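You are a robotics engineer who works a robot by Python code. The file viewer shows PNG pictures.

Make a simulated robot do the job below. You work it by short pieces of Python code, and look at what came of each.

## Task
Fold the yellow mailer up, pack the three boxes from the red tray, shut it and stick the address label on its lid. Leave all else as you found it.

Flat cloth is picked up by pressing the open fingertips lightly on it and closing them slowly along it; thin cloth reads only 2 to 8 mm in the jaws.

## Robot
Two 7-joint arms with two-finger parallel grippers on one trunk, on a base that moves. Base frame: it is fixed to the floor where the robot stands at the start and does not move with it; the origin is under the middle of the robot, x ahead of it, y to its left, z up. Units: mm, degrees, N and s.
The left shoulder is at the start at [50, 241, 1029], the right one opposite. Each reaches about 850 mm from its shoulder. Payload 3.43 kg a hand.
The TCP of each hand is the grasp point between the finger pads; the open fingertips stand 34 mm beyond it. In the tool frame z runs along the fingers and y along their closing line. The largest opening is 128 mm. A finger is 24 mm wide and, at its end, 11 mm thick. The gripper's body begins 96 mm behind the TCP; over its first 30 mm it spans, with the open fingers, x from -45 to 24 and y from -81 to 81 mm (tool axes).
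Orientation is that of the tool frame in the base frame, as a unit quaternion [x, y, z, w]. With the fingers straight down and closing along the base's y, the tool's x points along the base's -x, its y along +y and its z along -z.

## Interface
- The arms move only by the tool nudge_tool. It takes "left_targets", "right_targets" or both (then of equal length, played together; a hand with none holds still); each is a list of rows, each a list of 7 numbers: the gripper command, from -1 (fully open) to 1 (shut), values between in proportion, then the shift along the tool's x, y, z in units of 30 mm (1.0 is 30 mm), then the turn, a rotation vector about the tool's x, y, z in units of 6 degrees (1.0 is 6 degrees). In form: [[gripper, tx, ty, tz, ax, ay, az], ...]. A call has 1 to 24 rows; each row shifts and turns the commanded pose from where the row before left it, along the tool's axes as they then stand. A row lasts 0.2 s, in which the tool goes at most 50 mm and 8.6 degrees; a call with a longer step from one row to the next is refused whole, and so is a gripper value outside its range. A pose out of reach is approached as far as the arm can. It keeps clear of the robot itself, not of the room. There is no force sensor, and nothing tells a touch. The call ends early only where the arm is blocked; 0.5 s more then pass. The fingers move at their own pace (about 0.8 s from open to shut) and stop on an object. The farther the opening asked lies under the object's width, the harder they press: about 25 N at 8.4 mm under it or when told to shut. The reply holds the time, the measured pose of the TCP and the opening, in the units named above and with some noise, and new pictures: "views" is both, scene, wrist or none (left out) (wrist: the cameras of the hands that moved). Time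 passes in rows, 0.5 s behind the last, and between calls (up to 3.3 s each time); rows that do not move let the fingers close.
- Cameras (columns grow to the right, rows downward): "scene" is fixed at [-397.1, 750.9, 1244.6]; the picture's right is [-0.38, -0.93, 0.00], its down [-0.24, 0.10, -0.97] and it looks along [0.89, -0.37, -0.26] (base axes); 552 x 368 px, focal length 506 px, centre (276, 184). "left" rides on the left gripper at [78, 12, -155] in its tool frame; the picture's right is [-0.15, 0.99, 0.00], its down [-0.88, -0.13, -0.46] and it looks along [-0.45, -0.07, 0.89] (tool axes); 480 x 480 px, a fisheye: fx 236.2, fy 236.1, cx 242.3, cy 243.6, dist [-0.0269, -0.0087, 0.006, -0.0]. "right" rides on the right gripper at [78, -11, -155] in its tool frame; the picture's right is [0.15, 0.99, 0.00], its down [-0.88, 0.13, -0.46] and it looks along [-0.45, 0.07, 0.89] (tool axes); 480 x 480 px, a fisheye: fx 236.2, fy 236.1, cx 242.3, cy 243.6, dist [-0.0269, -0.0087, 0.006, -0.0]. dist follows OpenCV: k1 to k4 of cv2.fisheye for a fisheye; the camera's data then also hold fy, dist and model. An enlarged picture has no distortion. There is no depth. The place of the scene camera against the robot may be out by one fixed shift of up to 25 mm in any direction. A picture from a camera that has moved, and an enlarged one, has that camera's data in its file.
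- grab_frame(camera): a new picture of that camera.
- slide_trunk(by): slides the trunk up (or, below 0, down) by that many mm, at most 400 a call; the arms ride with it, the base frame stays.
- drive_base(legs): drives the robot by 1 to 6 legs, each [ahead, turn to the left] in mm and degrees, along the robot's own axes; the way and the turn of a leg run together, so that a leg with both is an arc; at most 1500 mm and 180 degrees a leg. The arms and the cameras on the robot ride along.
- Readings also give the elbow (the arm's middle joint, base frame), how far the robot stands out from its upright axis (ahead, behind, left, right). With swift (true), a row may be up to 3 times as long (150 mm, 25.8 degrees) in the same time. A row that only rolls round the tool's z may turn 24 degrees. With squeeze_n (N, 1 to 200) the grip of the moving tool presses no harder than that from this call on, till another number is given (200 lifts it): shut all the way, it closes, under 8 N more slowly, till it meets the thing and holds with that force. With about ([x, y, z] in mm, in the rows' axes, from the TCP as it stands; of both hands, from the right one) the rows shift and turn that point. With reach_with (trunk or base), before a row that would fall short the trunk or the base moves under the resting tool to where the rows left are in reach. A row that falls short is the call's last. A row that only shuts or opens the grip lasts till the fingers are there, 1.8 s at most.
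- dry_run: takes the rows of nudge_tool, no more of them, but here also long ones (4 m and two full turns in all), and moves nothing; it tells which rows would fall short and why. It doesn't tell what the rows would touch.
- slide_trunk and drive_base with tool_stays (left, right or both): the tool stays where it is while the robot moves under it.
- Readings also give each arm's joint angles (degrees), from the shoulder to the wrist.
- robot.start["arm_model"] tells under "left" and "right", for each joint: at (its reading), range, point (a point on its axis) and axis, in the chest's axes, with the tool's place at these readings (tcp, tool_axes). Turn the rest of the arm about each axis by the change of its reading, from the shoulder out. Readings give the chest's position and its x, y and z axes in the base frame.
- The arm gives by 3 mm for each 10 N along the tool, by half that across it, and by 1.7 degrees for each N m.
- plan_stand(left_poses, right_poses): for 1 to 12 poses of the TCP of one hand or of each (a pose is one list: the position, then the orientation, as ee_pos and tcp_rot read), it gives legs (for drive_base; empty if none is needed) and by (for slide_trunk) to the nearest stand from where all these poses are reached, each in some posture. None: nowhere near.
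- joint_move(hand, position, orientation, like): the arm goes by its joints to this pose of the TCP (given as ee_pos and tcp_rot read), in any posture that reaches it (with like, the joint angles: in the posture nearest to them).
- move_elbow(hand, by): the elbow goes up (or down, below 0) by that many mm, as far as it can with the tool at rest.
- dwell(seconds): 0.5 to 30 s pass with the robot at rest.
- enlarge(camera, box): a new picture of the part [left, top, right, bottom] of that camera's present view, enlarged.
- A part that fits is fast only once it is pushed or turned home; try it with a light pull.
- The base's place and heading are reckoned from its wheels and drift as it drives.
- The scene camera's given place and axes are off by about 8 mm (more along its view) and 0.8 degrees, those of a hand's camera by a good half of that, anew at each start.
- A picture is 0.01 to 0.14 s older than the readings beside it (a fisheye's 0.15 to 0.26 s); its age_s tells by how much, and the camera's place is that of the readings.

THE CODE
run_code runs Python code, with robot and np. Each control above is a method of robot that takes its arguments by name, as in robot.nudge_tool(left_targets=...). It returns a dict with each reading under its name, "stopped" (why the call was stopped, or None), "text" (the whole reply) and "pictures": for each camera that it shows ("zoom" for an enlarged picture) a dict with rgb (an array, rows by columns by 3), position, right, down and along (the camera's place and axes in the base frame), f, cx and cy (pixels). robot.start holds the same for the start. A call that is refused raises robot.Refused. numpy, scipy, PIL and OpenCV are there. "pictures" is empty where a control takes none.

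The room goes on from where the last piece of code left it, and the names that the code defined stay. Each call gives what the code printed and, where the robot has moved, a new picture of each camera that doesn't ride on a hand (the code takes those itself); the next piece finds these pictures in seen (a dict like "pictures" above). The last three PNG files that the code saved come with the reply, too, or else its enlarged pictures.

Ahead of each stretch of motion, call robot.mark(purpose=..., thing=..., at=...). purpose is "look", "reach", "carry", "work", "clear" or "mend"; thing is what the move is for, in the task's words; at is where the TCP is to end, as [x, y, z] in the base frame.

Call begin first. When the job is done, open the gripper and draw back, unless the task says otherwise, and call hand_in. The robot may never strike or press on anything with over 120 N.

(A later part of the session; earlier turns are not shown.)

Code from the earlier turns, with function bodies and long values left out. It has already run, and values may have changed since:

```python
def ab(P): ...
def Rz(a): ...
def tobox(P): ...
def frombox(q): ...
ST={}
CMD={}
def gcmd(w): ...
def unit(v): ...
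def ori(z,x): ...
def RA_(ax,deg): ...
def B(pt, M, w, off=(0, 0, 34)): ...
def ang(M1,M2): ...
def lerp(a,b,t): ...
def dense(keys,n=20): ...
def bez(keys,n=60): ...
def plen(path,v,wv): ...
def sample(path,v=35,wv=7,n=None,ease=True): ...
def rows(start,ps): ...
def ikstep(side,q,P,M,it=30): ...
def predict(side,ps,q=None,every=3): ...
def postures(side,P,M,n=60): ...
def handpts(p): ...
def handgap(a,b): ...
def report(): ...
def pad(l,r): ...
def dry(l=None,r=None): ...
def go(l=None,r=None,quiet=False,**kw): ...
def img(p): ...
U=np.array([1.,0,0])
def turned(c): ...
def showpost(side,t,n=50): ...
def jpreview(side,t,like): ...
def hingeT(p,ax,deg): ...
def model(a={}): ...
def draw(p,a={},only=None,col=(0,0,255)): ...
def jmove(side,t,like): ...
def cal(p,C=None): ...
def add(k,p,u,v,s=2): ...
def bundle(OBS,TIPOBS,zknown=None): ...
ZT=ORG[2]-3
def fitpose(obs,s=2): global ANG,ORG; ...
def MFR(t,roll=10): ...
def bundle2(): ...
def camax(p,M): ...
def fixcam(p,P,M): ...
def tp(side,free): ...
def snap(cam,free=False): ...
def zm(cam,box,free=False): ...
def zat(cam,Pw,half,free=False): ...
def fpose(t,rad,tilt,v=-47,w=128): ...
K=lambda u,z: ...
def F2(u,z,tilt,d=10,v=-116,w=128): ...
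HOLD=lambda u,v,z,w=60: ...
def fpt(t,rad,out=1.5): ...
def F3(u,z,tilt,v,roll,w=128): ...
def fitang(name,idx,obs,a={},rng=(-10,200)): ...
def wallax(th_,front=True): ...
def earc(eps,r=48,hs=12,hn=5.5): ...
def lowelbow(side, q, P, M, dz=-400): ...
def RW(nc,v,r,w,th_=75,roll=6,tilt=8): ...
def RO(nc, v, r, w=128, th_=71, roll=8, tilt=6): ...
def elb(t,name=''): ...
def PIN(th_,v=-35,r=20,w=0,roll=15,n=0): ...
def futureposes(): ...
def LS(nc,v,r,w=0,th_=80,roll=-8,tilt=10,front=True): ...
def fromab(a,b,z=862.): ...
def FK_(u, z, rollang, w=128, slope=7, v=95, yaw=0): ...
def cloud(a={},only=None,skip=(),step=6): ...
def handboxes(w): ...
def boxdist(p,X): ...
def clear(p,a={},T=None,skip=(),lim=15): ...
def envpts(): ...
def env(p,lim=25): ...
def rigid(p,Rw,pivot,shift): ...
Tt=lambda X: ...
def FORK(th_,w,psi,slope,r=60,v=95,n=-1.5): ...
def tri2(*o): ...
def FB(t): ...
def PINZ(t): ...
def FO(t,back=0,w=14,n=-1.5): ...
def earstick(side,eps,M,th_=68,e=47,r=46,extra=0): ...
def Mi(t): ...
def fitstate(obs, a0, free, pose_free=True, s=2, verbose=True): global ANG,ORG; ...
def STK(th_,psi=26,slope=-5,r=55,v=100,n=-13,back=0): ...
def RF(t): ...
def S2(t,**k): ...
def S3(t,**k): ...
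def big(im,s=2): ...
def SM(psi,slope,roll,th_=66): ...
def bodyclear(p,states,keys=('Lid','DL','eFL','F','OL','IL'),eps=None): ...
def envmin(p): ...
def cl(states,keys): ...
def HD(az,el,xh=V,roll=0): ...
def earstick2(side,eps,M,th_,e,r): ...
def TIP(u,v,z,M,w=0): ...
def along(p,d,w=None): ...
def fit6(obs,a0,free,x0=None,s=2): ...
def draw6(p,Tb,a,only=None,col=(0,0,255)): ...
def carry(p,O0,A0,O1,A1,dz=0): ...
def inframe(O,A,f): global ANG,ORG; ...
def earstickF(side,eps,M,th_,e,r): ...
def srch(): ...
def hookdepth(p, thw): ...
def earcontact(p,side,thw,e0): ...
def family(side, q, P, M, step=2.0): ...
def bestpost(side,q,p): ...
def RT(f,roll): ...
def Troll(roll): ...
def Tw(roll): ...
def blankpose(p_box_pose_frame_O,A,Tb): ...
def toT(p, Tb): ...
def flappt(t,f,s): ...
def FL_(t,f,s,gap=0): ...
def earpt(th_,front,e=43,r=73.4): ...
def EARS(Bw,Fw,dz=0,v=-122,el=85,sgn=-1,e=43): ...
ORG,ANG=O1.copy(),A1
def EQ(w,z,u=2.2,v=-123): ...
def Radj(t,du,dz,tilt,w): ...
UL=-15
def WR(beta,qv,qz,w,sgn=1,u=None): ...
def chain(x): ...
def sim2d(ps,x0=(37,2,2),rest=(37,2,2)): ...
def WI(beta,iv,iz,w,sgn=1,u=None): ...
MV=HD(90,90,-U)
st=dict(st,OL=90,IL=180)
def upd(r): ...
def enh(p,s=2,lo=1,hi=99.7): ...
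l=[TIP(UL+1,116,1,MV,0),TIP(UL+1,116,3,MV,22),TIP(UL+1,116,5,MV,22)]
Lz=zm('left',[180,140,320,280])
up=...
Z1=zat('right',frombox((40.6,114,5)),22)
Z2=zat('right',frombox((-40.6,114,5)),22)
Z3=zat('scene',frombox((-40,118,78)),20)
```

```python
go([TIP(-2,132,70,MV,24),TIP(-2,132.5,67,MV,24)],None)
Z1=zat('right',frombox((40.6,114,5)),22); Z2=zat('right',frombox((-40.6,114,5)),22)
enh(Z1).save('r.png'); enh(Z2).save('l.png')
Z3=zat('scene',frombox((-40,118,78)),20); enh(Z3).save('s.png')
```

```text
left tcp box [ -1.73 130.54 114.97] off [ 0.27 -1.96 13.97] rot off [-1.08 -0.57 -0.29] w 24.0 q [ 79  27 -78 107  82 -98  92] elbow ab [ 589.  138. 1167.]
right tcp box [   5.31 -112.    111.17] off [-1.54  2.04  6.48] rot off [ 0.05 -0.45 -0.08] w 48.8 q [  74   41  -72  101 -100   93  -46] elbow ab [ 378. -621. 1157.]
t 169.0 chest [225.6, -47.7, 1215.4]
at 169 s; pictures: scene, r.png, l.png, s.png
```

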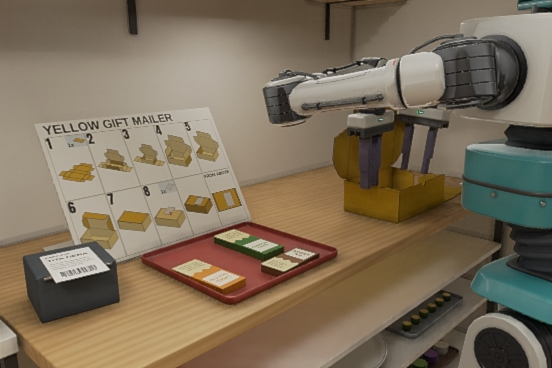

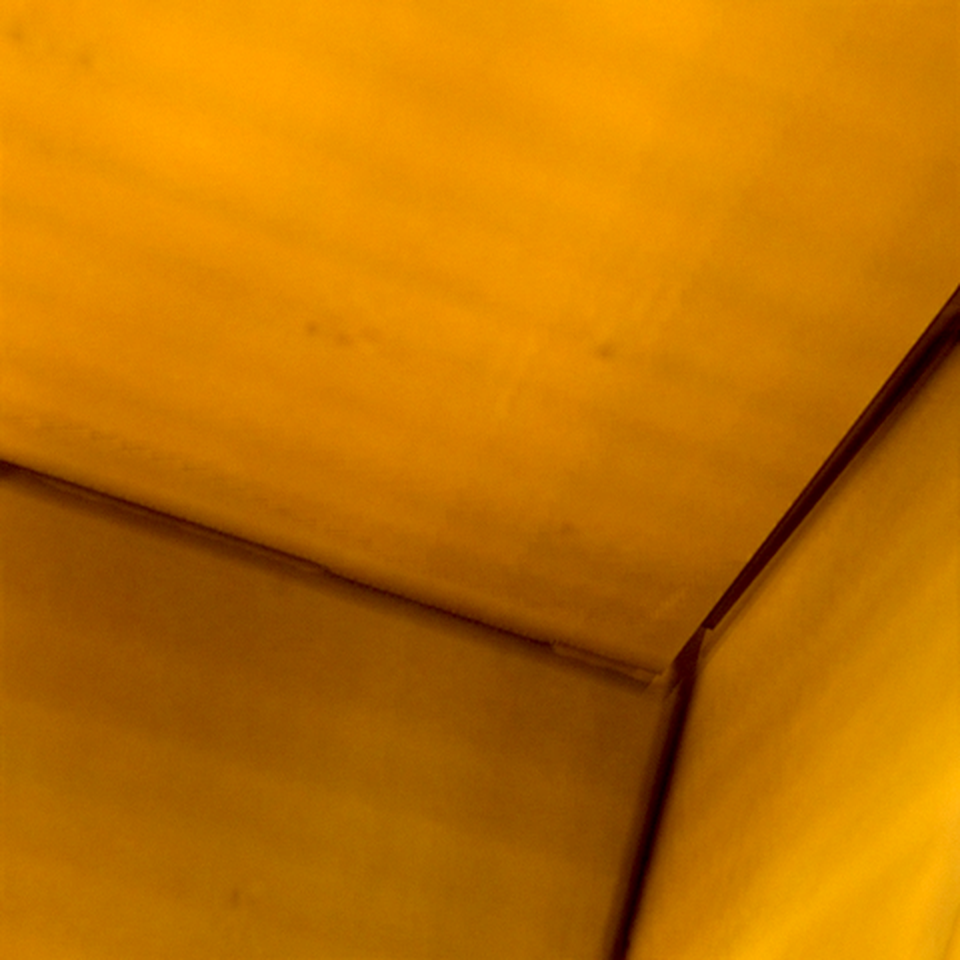

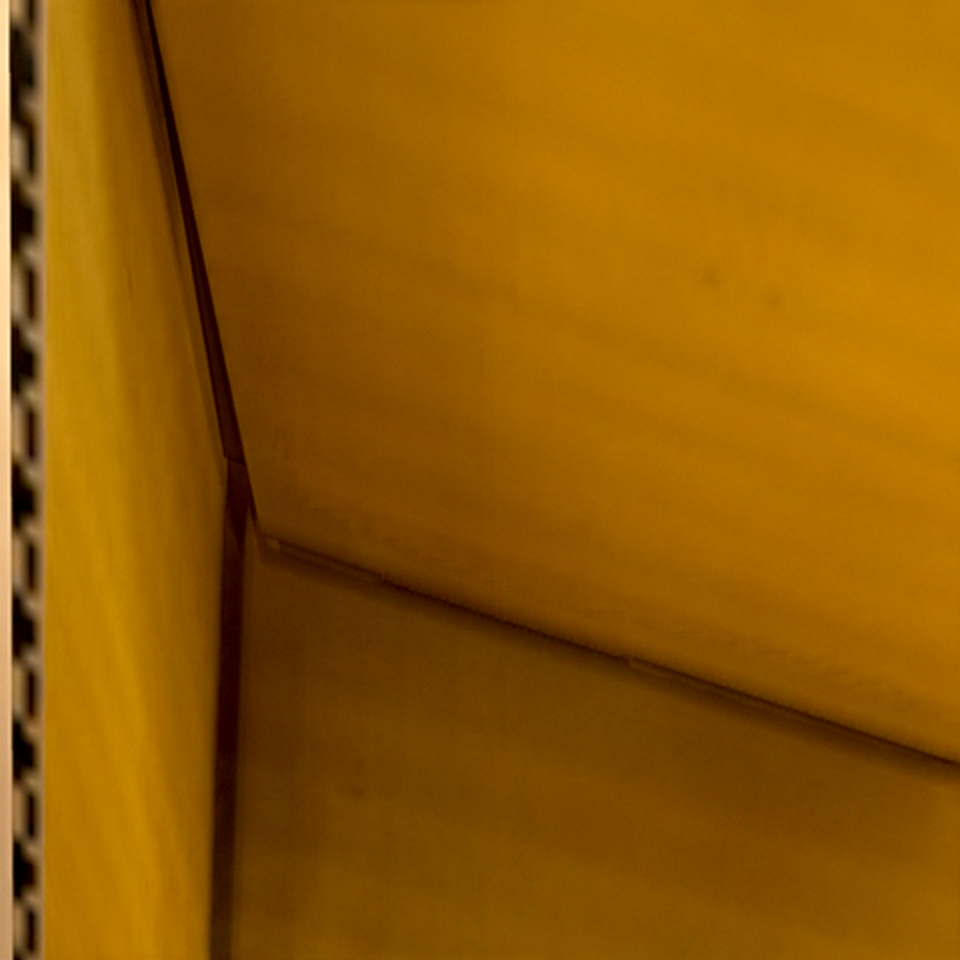

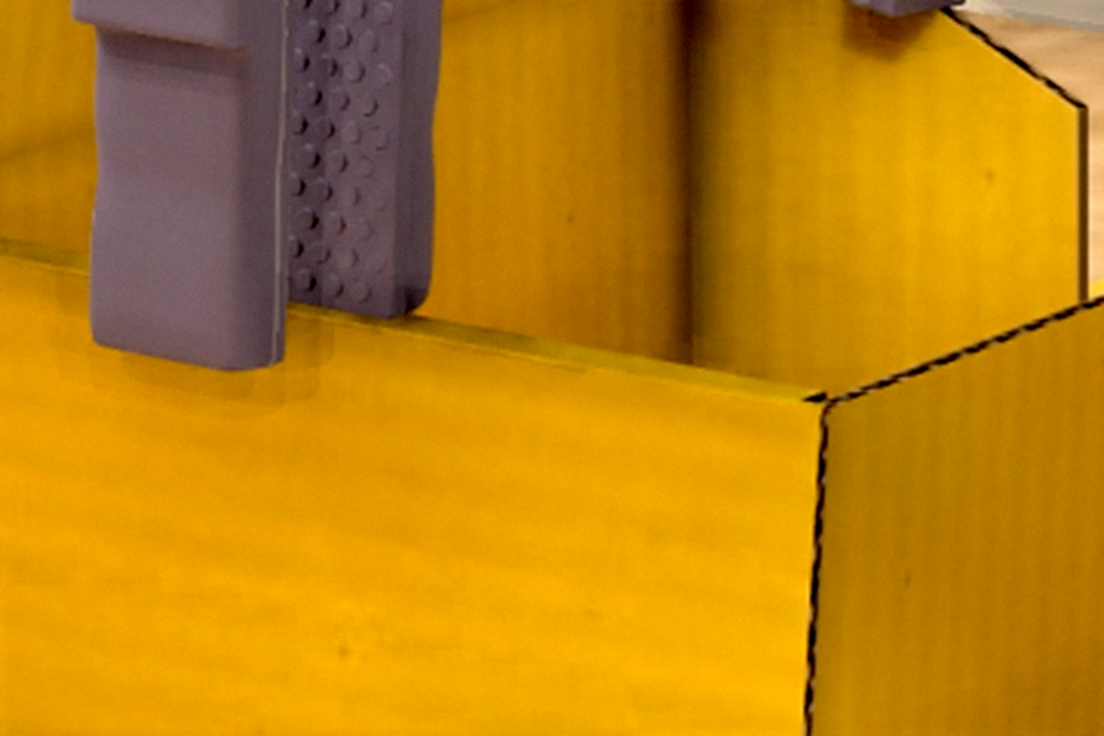

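```python
l=[TIP(-2,131.5,79,MV,26),TIP(-3,129,93,MV,30),TIP(-8,119,94,MV,32),TIP(-10,116.5,80,MV,32),TIP(-10,116.5,58,MV,32),TIP(-10,116.5,42,MV,32)]
robot.mark(purpose='reach',thing='left side wall of the mailer',at=list(l[-1][0]))
go(l,None)
Z1=zat('right',frombox((40.6,114,5)),22); Z2=zat('right',frombox((-40.6,114,5)),22)
enh(Z1).save('r.png'); enh(Z2).save('l.png')
Lz=zm('left',[130,110,350,330]); big(draw(Lz,st,only=['F','OL','IL','base','B'])).save('s.png')
```

```text
left tcp box [ -8.42 115.66  74.47] off [ 1.58 -0.84 -1.53] rot off [-0.05 -0.22 -0.18] w 32.2 q [ 75  23 -82 105  77 -96  93] elbow ab [ 586.  126. 1145.]
right tcp box [   5.49 -112.09  111.17] off [-1.36  1.95  6.48] rot off [ 0.02 -0.2  -0.07] w 48.9 q [ 75  41 -72 102 -99  93 -46] elbow ab [ 378. -621. 1157.]
t 170.7 chest [226.1, -48.6, 1215.3]
at 171 s; pictures: scene, r.png, l.png, s.png
```

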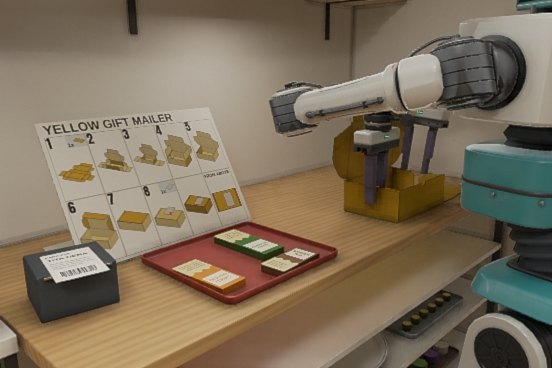

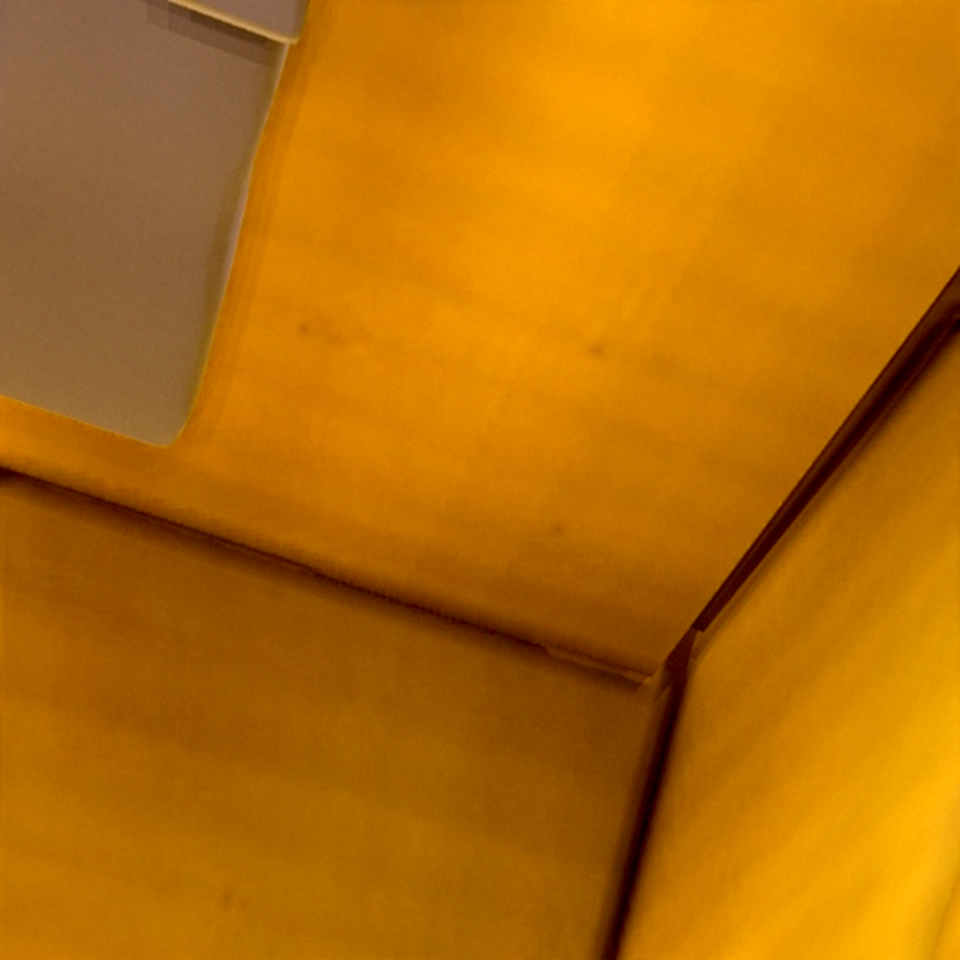

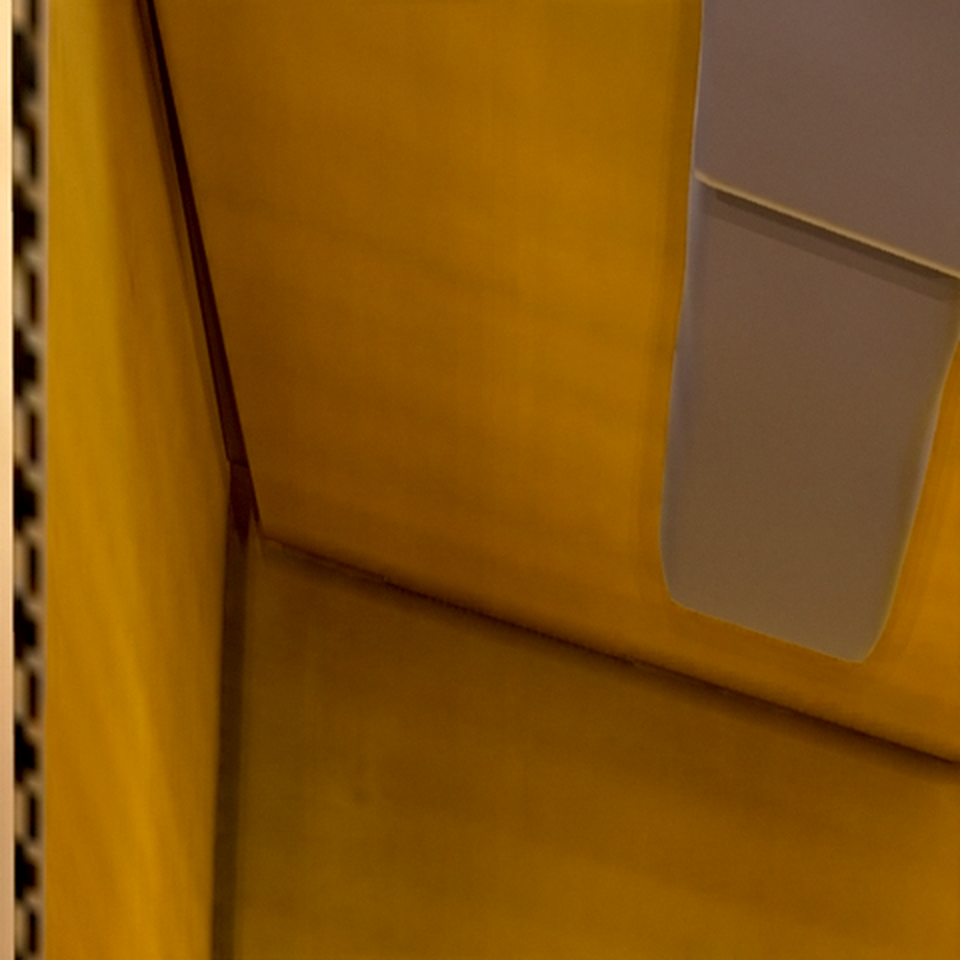

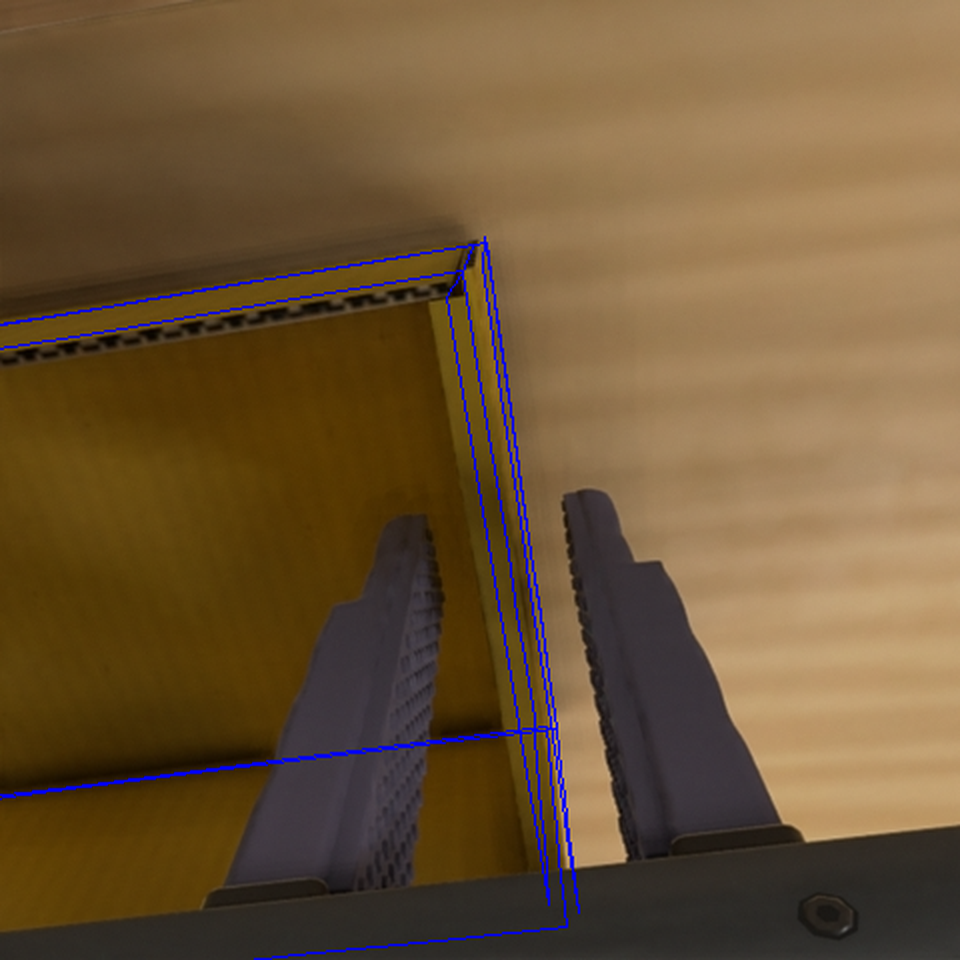

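```python
go([TIP(-10,116.3,42,MV,0)],None,squeeze_n=10)
qR=np.array(ST['right_joint angles'],float); qL=np.array(ST['left_joint angles'],float)
def MR(el): return HD(-90,el,-U)
for a_,b_,an in [(610,-110,25.3),(630,-100,25.3),(620,-90,22),(640,-85,25.3)]:
    print('==',a_,b_,an)
    def f():
        c=CMD['right']
        ks=[(c[0]+[0,0,30],c[1],0),TIP(-30,-300,110,MR(54)),TIP(-15,-300,45,MR(52)),TIP(-15,-262,18,MR(52)),TIP(-15,-215,80,MR(50)),TIP(-15,-142,108,MR(48)),WR(25,123.5,62,45,-1),WR(0,125,32,30,-1),WR(-6,131,14,37,-1),TIP(0,-131,88,MR(90))]
        q=qR; o=[]
        for p0,p1 in zip(ks[:-1],ks[1:]):
            import io,contextlib
            with contextlib.redirect_stdout(io.StringIO()): q=predict('right',sample(dense([p0,p1]),ease=False),q=q,every=99)
            _,e,pts=ikstep('right',q,p1[0],p1[1]); print('  ',np.round(q).astype(int),'err %.0f'%e,'elbow b %.0f'%ab(pts[3])[1],'wall %.0f'%envmin(p1)['wall'])
        print('  L',bestpost('left',qL,TIP(-10,116,42,MV,10))[:2])
    inframe(fromab(a_,b_,862),an,f)
```

```text
left tcp box [ -9.81 115.79  75.77] off [ 0.19 -0.51 -0.23] rot off [ 0.09 -0.14 -0.29] w 9.1 q [ 75  23 -82 105  77 -96  93] elbow ab [ 586.  121. 1146.]
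right tcp box [   5.53 -112.    111.17] off [-1.32  2.04  6.48] rot off [-0.07 -0.26 -0.08] w 49.1 q [ 74  41 -72 102 -99  93 -46] elbow ab [ 378. -621. 1157.]
t 172.5 chest [225.9, -48.6, 1215.3]
== 610 -110 25.3
   [  63   55  -59   95  -71   86 -156] err 0 elbow b -663 wall 86
   [  58   52  -61   88  -73   80 -164] err 0 elbow b -652 wall 78
   [  55   48  -63   90  -77   76 -161] err 0 elbow b -642 wall 116
   [  60   46  -61   97  -75   77 -150] err 0 elbow b -637 wall 156
   [  63   39  -63  101  -78   74 -139] err 0 elbow b -614 wall 221
   [  71   27  -73  100  -92   79 -123] err 0 elbow b -565 wall 330
   [  78   11  -86   92 -102   92 -112] err 0 elbow b -491 wall 415
   [  78    7  -90   89 -104   94 -110] err 0 elbow b -469 wall 426
   [  83   13  -81   91  -96   97 -115] err 0 elbow b -503 wall 394
  L ([72, 58, -79, 123, 80, -92, 76], [509.0, 293.0, 1164.0])
== 630 -100 25.3
   [  65   51  -59   91  -73   86 -156] err 0 elbow b -653 wall 96
   [  59   47  -61   84  -74   81 -164] err 0 elbow b -641 wall 88
   [  57   44  -63   86  -78   77 -161] err 0 elbow b -629 wall 126
   [  61   42  -62   92  -76   78 -151] err 0 elbow b -624 wall 166
   [  64   35  -63   96  -78   75 -140] err 0 elbow b -599 wall 231
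   [  72   23  -73   95  -92   79 -125] err 0 elbow b -549 wall 340
   [  79    8  -86   86 -101   92 -115] err 0 elbow b -474 wall 425
   [  78    3  -90   82 -104   94 -114] err 0 elbow b -451 wall 436
   [  84   10  -82   85  -97   97 -118] err 0 elbow b -485 wall 404
  L ([73, 59, -78, 119, 81, -92, 72], [508.0, 295.0, 1166.0])
== 620 -90 22
   [  63   56  -59  102  -73   81 -149] err 0 elbow b -666 wall 109
   [  56   53  -61   94  -75   76 -157] err 0 elbow b -656 wall 100
   [  54   49  -64   96  -79   71 -154] err 0 elbow b -643 wall 138
   [  60   46  -62  101  -78   73 -143] err 0 elbow b -636 wall 177
   [  63   38  -64  103  -81   71 -133] err 0 elbow b -609 wall 243
   [  71   24  -75  100  -94   78 -117] err 0 elbow b -552 wall 352
   [  79    7  -86   89 -101   92 -108] err 0 elbow b -472 wall 434
   [  78    3  -90   85 -103   94 -107] err 0 elbow b -448 wall 445
   [  84   10  -82   89  -96   97 -111] err 0 elbow b -485 wall 412
  L ([73, 61, -78, 120, 81, -91, 68], [500.0, 303.0, 1169.0])
== 640 -85 25.3
   [  66   48  -60   90  -74   86 -154] err 0 elbow b -645 wall 111
   [  60   45  -61   83  -76   81 -163] err 0 elbow b -632 wall 103
   [  58   41  -63   84  -79   76 -160] err 0 elbow b -620 wall 141
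   [  62   39  -62   90  -77   78 -149] err 0 elbow b -613 wall 181
   [  65   32  -63   93  -80   75 -140] err 0 elbow b -587 wall 246
   [  72   20  -74   91  -92   79 -125] err 0 elbow b -534 wall 355
   [  79    4  -86   82 -101   91 -116] err 0 elbow b -457 wall 440
   [  79    0  -90   77 -103   93 -115] err 0 elbow b -433 wall 451
   [  84    6  -82   81  -97   96 -119] err 0 elbow b -468 wall 419
  L ([73, 61, -78, 117, 81, -91, 68], [501.0, 302.0, 1169.0])
at 173 s; pictures: scene
```

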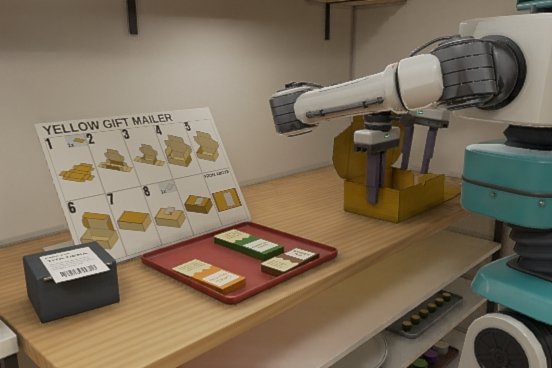

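```python
O0,A0=ORG.copy(),ANG; O1=fromab(648,-82,862); A1=25.3
cL,cR=CMD['left'],CMD['right']
stR=dict(F=87,B=85,Lid=7,eFL=90,eBL=90,OL=90,IL=180,eFR=87,eBR=87,DL=3)
def Troll2(roll):
    R_=RA_(U,-roll); o=np.array([0,123,0]); return lambda X:(X-o)@R_.T+o
def LT(t,roll):
    O=O0+(O1-O0)*t; A=A0+(A1-A0)*t
    p=carry(cL,O0,A0,O,A,dz=1.0*np.sin(np.pi*t))
    return inframe(O,A,lambda:rigid(p,RA_(Rz(ANG)@U,-roll),frombox((0,123,0)),np.zeros(3))),O,A
r0=[(cR[0]+[0,0,10],cR[1],cR[2]),(cR[0]+Rz(ANG)@np.array([-6,0,26.]),cR[1],cR[2])]
pre=inframe(O1,A1,lambda:TIP(-15,-304,52,MR(53)))
mid=lerp(r0[-1],pre,0.45); mid=(mid[0]+[0,0,22],mid[1],0)
n=15; rm=sample(dense([r0[-1],mid,pre]),v=30,wv=8,n=n)
tt=np.clip(np.arange(1,n+1)/10,0,1); tt=tt*tt*(3-2*tt); ro=np.clip((np.arange(1,n+1)-8)/6,0,1); ro=10*ro*ro*(3-2*ro)
lm=[LT(t,x) for t,x in zip(tt,ro)]
for (p,O,A),q_,x in zip(lm,rm,ro):
    print(inframe(O,A,lambda:(np.round(tobox(q_[0]+q_[1][:,2]*34)),clear(q_,stR,T=Troll2(x),lim=25))),round(q_[2]),env(q_),env(p),round(handgap(p,q_)))
predict('right',r0+rm,every=2); predict('left',[x[0] for x in lm])
```

```text
(array([   3., -116.,   97.]), ['Lid/rail 8', 'T/rail 5', 'eFR/f- 17', 'eBR/f+ 20', 'DR/rail 14']) 45 [] [] 87
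(array([   3., -131.,   97.]), ['Lid/rail 17', 'T/rail 15', 'eFR/f- 18', 'eBR/f+ 23', 'DR/rail 22']) 37 [] [] 105
(array([   0., -153.,   97.]), []) 29 [] [] 133
(array([  -3., -180.,   97.]), []) 21 [] [] 166
(array([  -7., -210.,   97.]), []) 13 [] [] 206
(array([ -11., -240.,   98.]), []) 5 [] [] 248
(array([ -15., -267.,   95.]), []) 0 [] [] 280
(array([ -18., -289.,   89.]), []) 0 [] [] 305
(array([ -19., -303.,   83.]), []) 0 [] [] 326
(array([ -19., -308.,   77.]), []) 0 [] [] 341
(array([ -18., -307.,   71.]), []) 0 [] [] 353
(array([ -17., -306.,   65.]), ['IR/f+ 23']) 0 [] [] 364
(array([ -16., -305.,   59.]), ['IR/f+ 17']) 0 [] [] 375
(array([ -15., -304.,   54.]), ['IR/f+ 22']) 0 [] [] 381
(array([ -15., -304.,   52.]), ['IR/f+ 23']) 0 [] [] 382
right 0 [ 75  41 -72 101 -99  94 -47] err 0 elbow ab [ 374. -622. 1158.] wrist [ 597. -427. 1208.]
right 2 [ 76  42 -70 103 -97  94 -50] err 0 elbow ab [ 369. -627. 1164.] wrist [ 589. -432. 1223.]
right 4 [ 74  45 -69 104 -96  89 -64] err 0 elbow ab [ 355. -637. 1159.] wrist [ 583. -450. 1219.]
right 6 [ 72  47 -67 103 -93  85 -80] err 0 elbow ab [ 343. -644. 1155.] wrist [ 582. -470. 1213.]
right 8 [ 70  49 -65 101 -89  82 -97] err 0 elbow ab [ 335. -647. 1148.] wrist [ 585. -490. 1204.]
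right 10 [  67   49  -64   97  -86   79 -115] err 0 elbow ab [ 329. -648. 1138.] wrist [ 593. -510. 1182.]
right 12 [  64   48  -63   92  -82   79 -133] err 0 elbow ab [ 330. -644. 1127.] wrist [ 606. -527. 1161.]
right 14 [  62   45  -62   85  -78   80 -152] err 0 elbow ab [ 337. -636. 1117.] wrist [ 622. -542. 1139.]
right 16 [  62   44  -62   81  -76   82 -162] err 0 elbow ab [ 344. -629. 1112.] wrist [ 633. -548. 1127.]
left 0 [ 75  24 -81 105  78 -96  93] err 0 elbow ab [ 584.  129. 1145.] wrist [ 594. -170. 1171.]
left 3 [ 75  37 -80 112  79 -95  87] err 0 elbow ab [ 567.  195. 1150.] wrist [ 608. -102. 1172.]
left 6 [ 73  53 -79 116  80 -93  74] err 0 elbow ab [ 526.  272. 1162.] wrist [ 628.  -11. 1172.]
left 9 [ 72  63 -77 116  82 -88  65] err 0 elbow ab [ 492.  311. 1170.] wrist [ 638.   48. 1171.]
left 12 [ 70  69 -75 116  86 -81  59] err 0 elbow ab [ 467.  332. 1175.] wrist [ 638.   85. 1168.]
left 14 [ 69  69 -75 116  87 -81  58] err 0 elbow ab [ 465.  334. 1175.] wrist [ 638.   89. 1167.]
at 173 s; pictures: none, as the robot has not moved
```

```python
mid=lerp(r0[-1],pre,0.42); mid=(mid[0]+fromab(36,22,0)-fromab(0,0,0)+[0,0,20],mid[1],0)
pre=inframe(O1,A1,lambda:TIP(-8,-304,52,MR(53)))
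rm=sample(dense([r0[-1],mid,pre]),v=30,wv=8,n=n)
for (p,O,A),q_,x in zip(lm,rm,ro):
    print(inframe(O,A,lambda:(np.round(tobox(q_[0]+q_[1][:,2]*34)),clear(q_,stR,T=Troll2(x),lim=25))),round(q_[2]),env(q_),env(p),round(handgap(p,q_)))
predict('right',r0+rm,every=2)
```

```text
(array([   7., -114.,   97.]), ['Lid/rail 6', 'T/rail 2', 'eFR/f- 18', 'eBR/f+ 20', 'DR/rail 13']) 45 [] [] 85
(array([  13., -125.,   97.]), ['Lid/rail 10', 'T/rail 3', 'eFR/f- 22', 'eBR/f+ 21', 'DR/rail 16']) 36 [] [] 101
(array([  16., -144.,   97.]), ['Lid/rail 20', 'T/rail 19', 'eBR/f+ 25', 'DR/rail 24']) 27 [] [] 124
(array([  19., -167.,   97.]), []) 19 [] [] 154
(array([  21., -193.,   97.]), []) 10 [] [] 188
(array([  24., -218.,   97.]), []) 2 [] [] 224
(array([  18., -247.,   93.]), []) 0 [] [] 261
(array([  12., -272.,   87.]), []) 0 [] [] 288
(array([   6., -289.,   81.]), []) 0 [] [] 311
(array([   3., -297.,   75.]), []) 0 [] [] 330
(array([   1., -298.,   70.]), []) 0 [] [] 344
(array([  -2., -300.,   64.]), ['IR/f+ 19']) 0 [] [] 358
(array([  -5., -302.,   58.]), ['IR/f+ 14']) 0 [] [] 372
(array([  -7., -303.,   54.]), ['IR/f+ 21']) 0 [] [] 380
(array([  -8., -304.,   52.]), ['IR/f+ 23']) 0 [] [] 382
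right 0 [ 75  41 -72 101 -99  94 -47] err 0 elbow ab [ 374. -622. 1158.] wrist [ 597. -427. 1208.]
right 2 [ 76  41 -71 102 -97  94 -50] err 0 elbow ab [ 372. -625. 1164.] wrist [ 592. -429. 1223.]
right 4 [ 75  42 -69 100 -96  90 -65] err 0 elbow ab [ 370. -626. 1159.] wrist [ 599. -440. 1219.]
right 6 [ 74  41 -68  97 -94  86 -80] err 0 elbow ab [ 370. -624. 1154.] wrist [ 610. -453. 1213.]
right 8 [ 71  42 -67  94 -91  82 -97] err 0 elbow ab [ 366. -625. 1145.] wrist [ 618. -471. 1201.]
right 10 [  68   43  -65   92  -87   80 -115] err 0 elbow ab [ 354. -631. 1135.] wrist [ 619. -496. 1180.]
right 12 [  65   44  -63   88  -83   79 -134] err 0 elbow ab [ 348. -632. 1125.] wrist [ 624. -519. 1159.]
right 14 [  63   43  -62   83  -78   81 -153] err 0 elbow ab [ 347. -628. 1115.] wrist [ 633. -539. 1138.]
right 16 [  62   42  -61   79  -77   83 -163] err 0 elbow ab [ 350. -625. 1111.] wrist [ 640. -548. 1127.]
at 173 s; pictures: none, as the robot has not moved
```

```python
rm=[(p[0]+Rz(A1)@np.array([0,-d,0]),p[1],p[2]) for p,d in zip(rm,[6,10,8,4]+[0]*11)]
robot.mark(purpose='carry',thing='yellow mailer',at=list(lm[-1][0][0]))
go([cL]*2+[x[0] for x in lm],r0+rm)
ORG,ANG=O1.copy(),A1
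def Tw2(roll):
    R_=Rz(ANG)@RA_(U,-roll); o=np.array([0,123,0]); return (R_, np.array([ORG[0],ORG[1],ZT])+Rz(ANG)@o-R_@o)
La=snap('left'); Ra=snap('right')
big(draw6(La,Tw2(10),stR)).save('l.png'); big(draw6(Ra,Tw2(10),stR)).save('r.png')
Sz=zat('scene',frombox((0,0,110)),70); big(draw6(Sz,Tw2(10),stR)).save('s.png')
```

```text
left tcp box [ 39.05 339.17  75.17] off [-0.59  0.3  -0.84] rot off [ 0.09 -0.14 -0.12] w 9.1 q [ 68  70 -75 116  86 -80  58] elbow ab [ 464.  332. 1177.]
right tcp box [  32.87 -114.02   80.27] off [-0.8   1.14  1.11] rot off [0.08 0.1  0.2 ] w 0.1 q [  61   42  -61   79  -77   83 -163] elbow ab [ 351. -626. 1110.]
t 176.4 chest [227.2, -48.2, 1219.1]
at 176 s; pictures: scene, l.png, r.png, s.png
```

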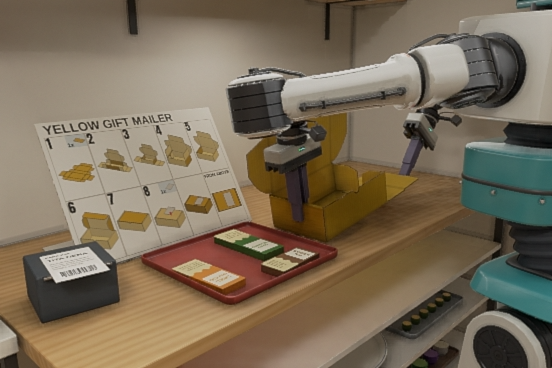

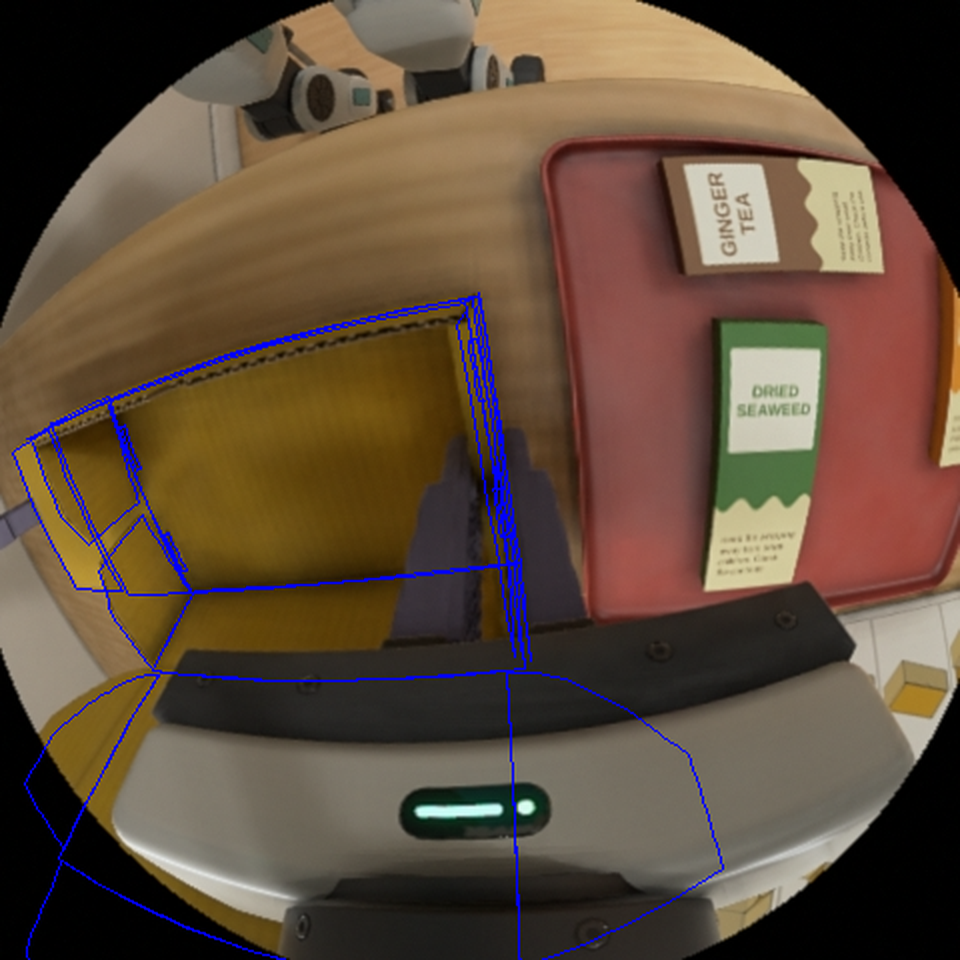

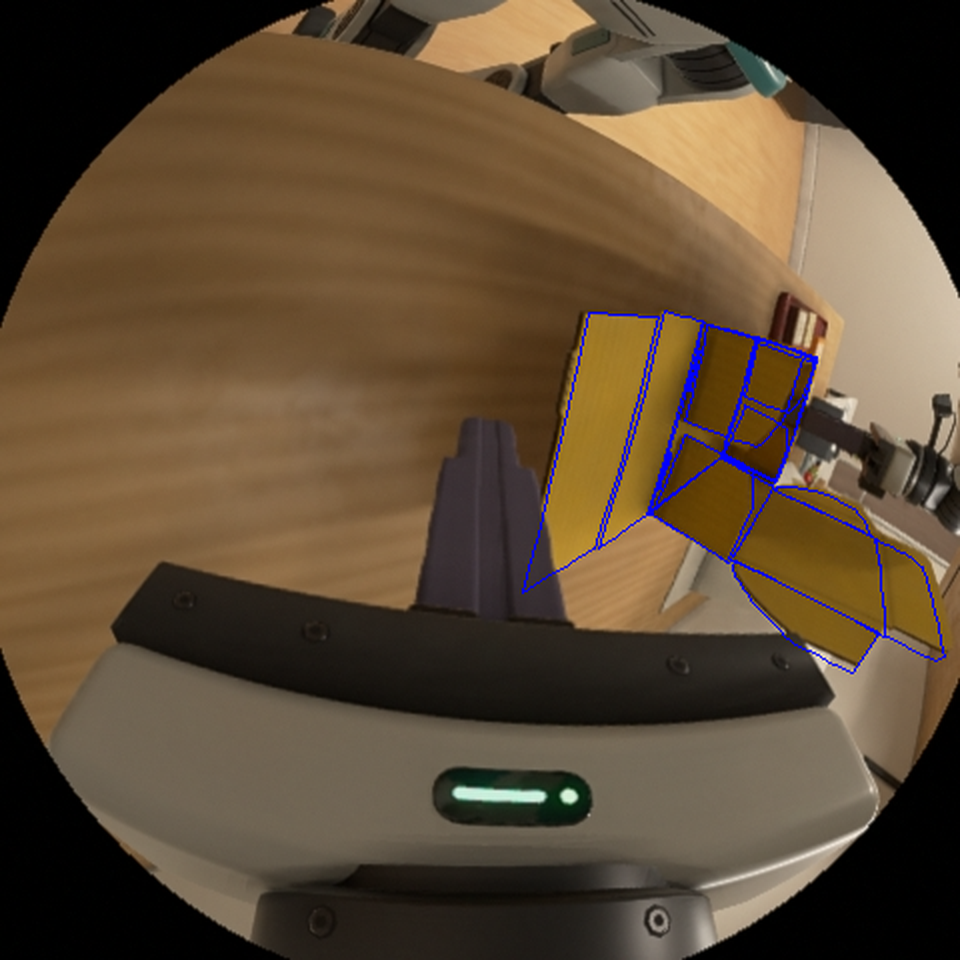

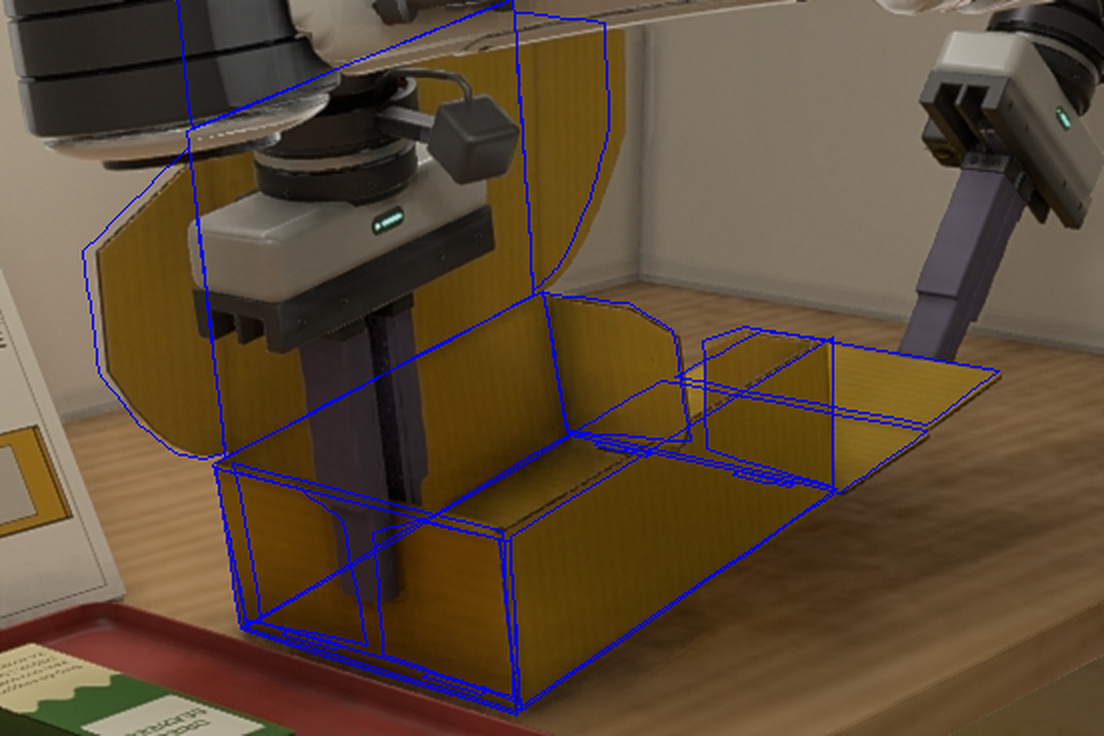

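```python
Rz1=zm('right',[310,140,480,345]); Sz=zat('scene',frombox((40,-40,130)),55)
big(draw6(Rz1,Tw2(10),stR)).save('r.png'); big(draw6(Sz,Tw2(10),stR,only=['Lid','DR','DL','B','F'])).save('s.png')
```

```text
at 176 s; pictures: r.png, s.png
```

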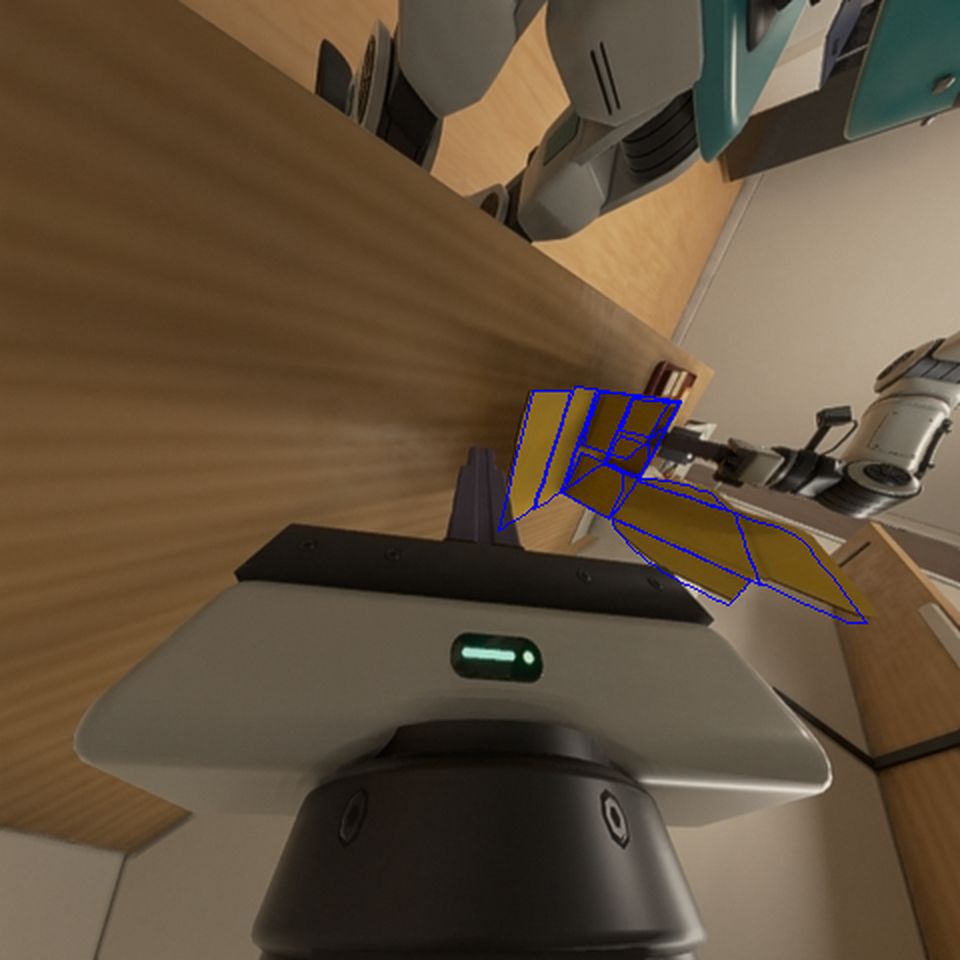

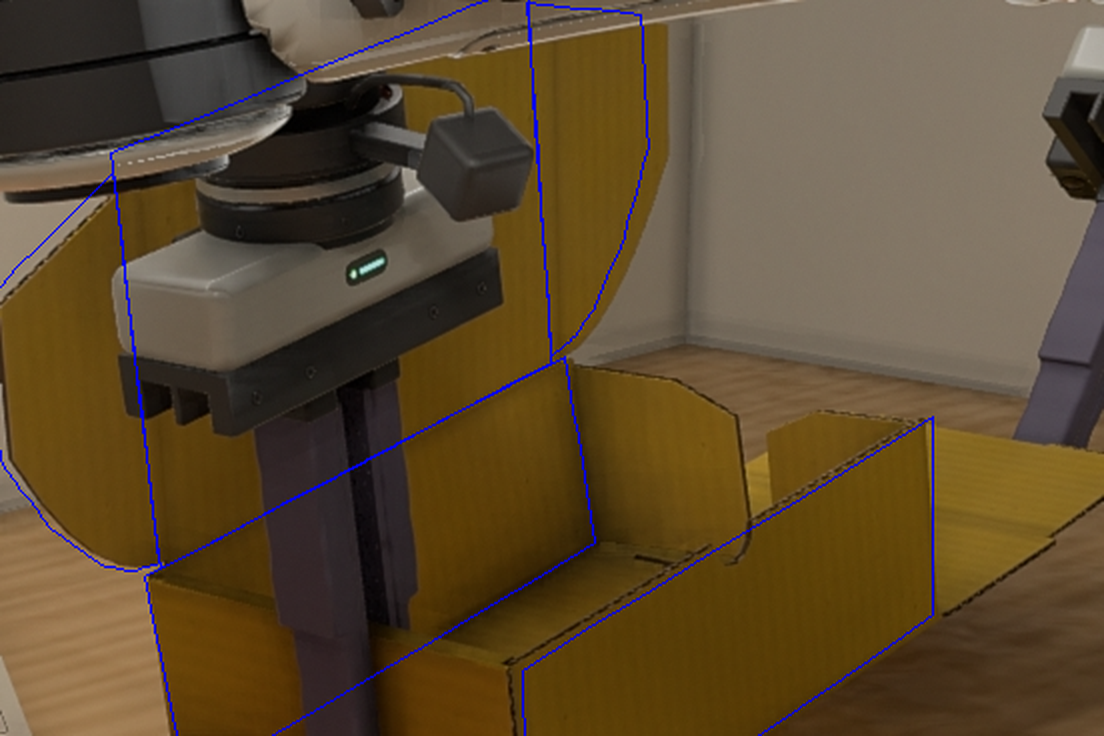

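```python
import inspect
S=snap('scene'); Lp=snap('left'); Rp=snap('right')
z=zat('scene',frombox((0,-40,80)),75)
big(img(z),2).save('a.png') if z['rgb'].shape[1]<700 else img(z).save('a.png')
big(img(Lp),2).save('b.png'); big(img(Rp),2).save('c.png')
print(z['rgb'].shape)
```

```text
(368, 552, 3)
at 176 s; pictures: a.png, b.png, c.png
```

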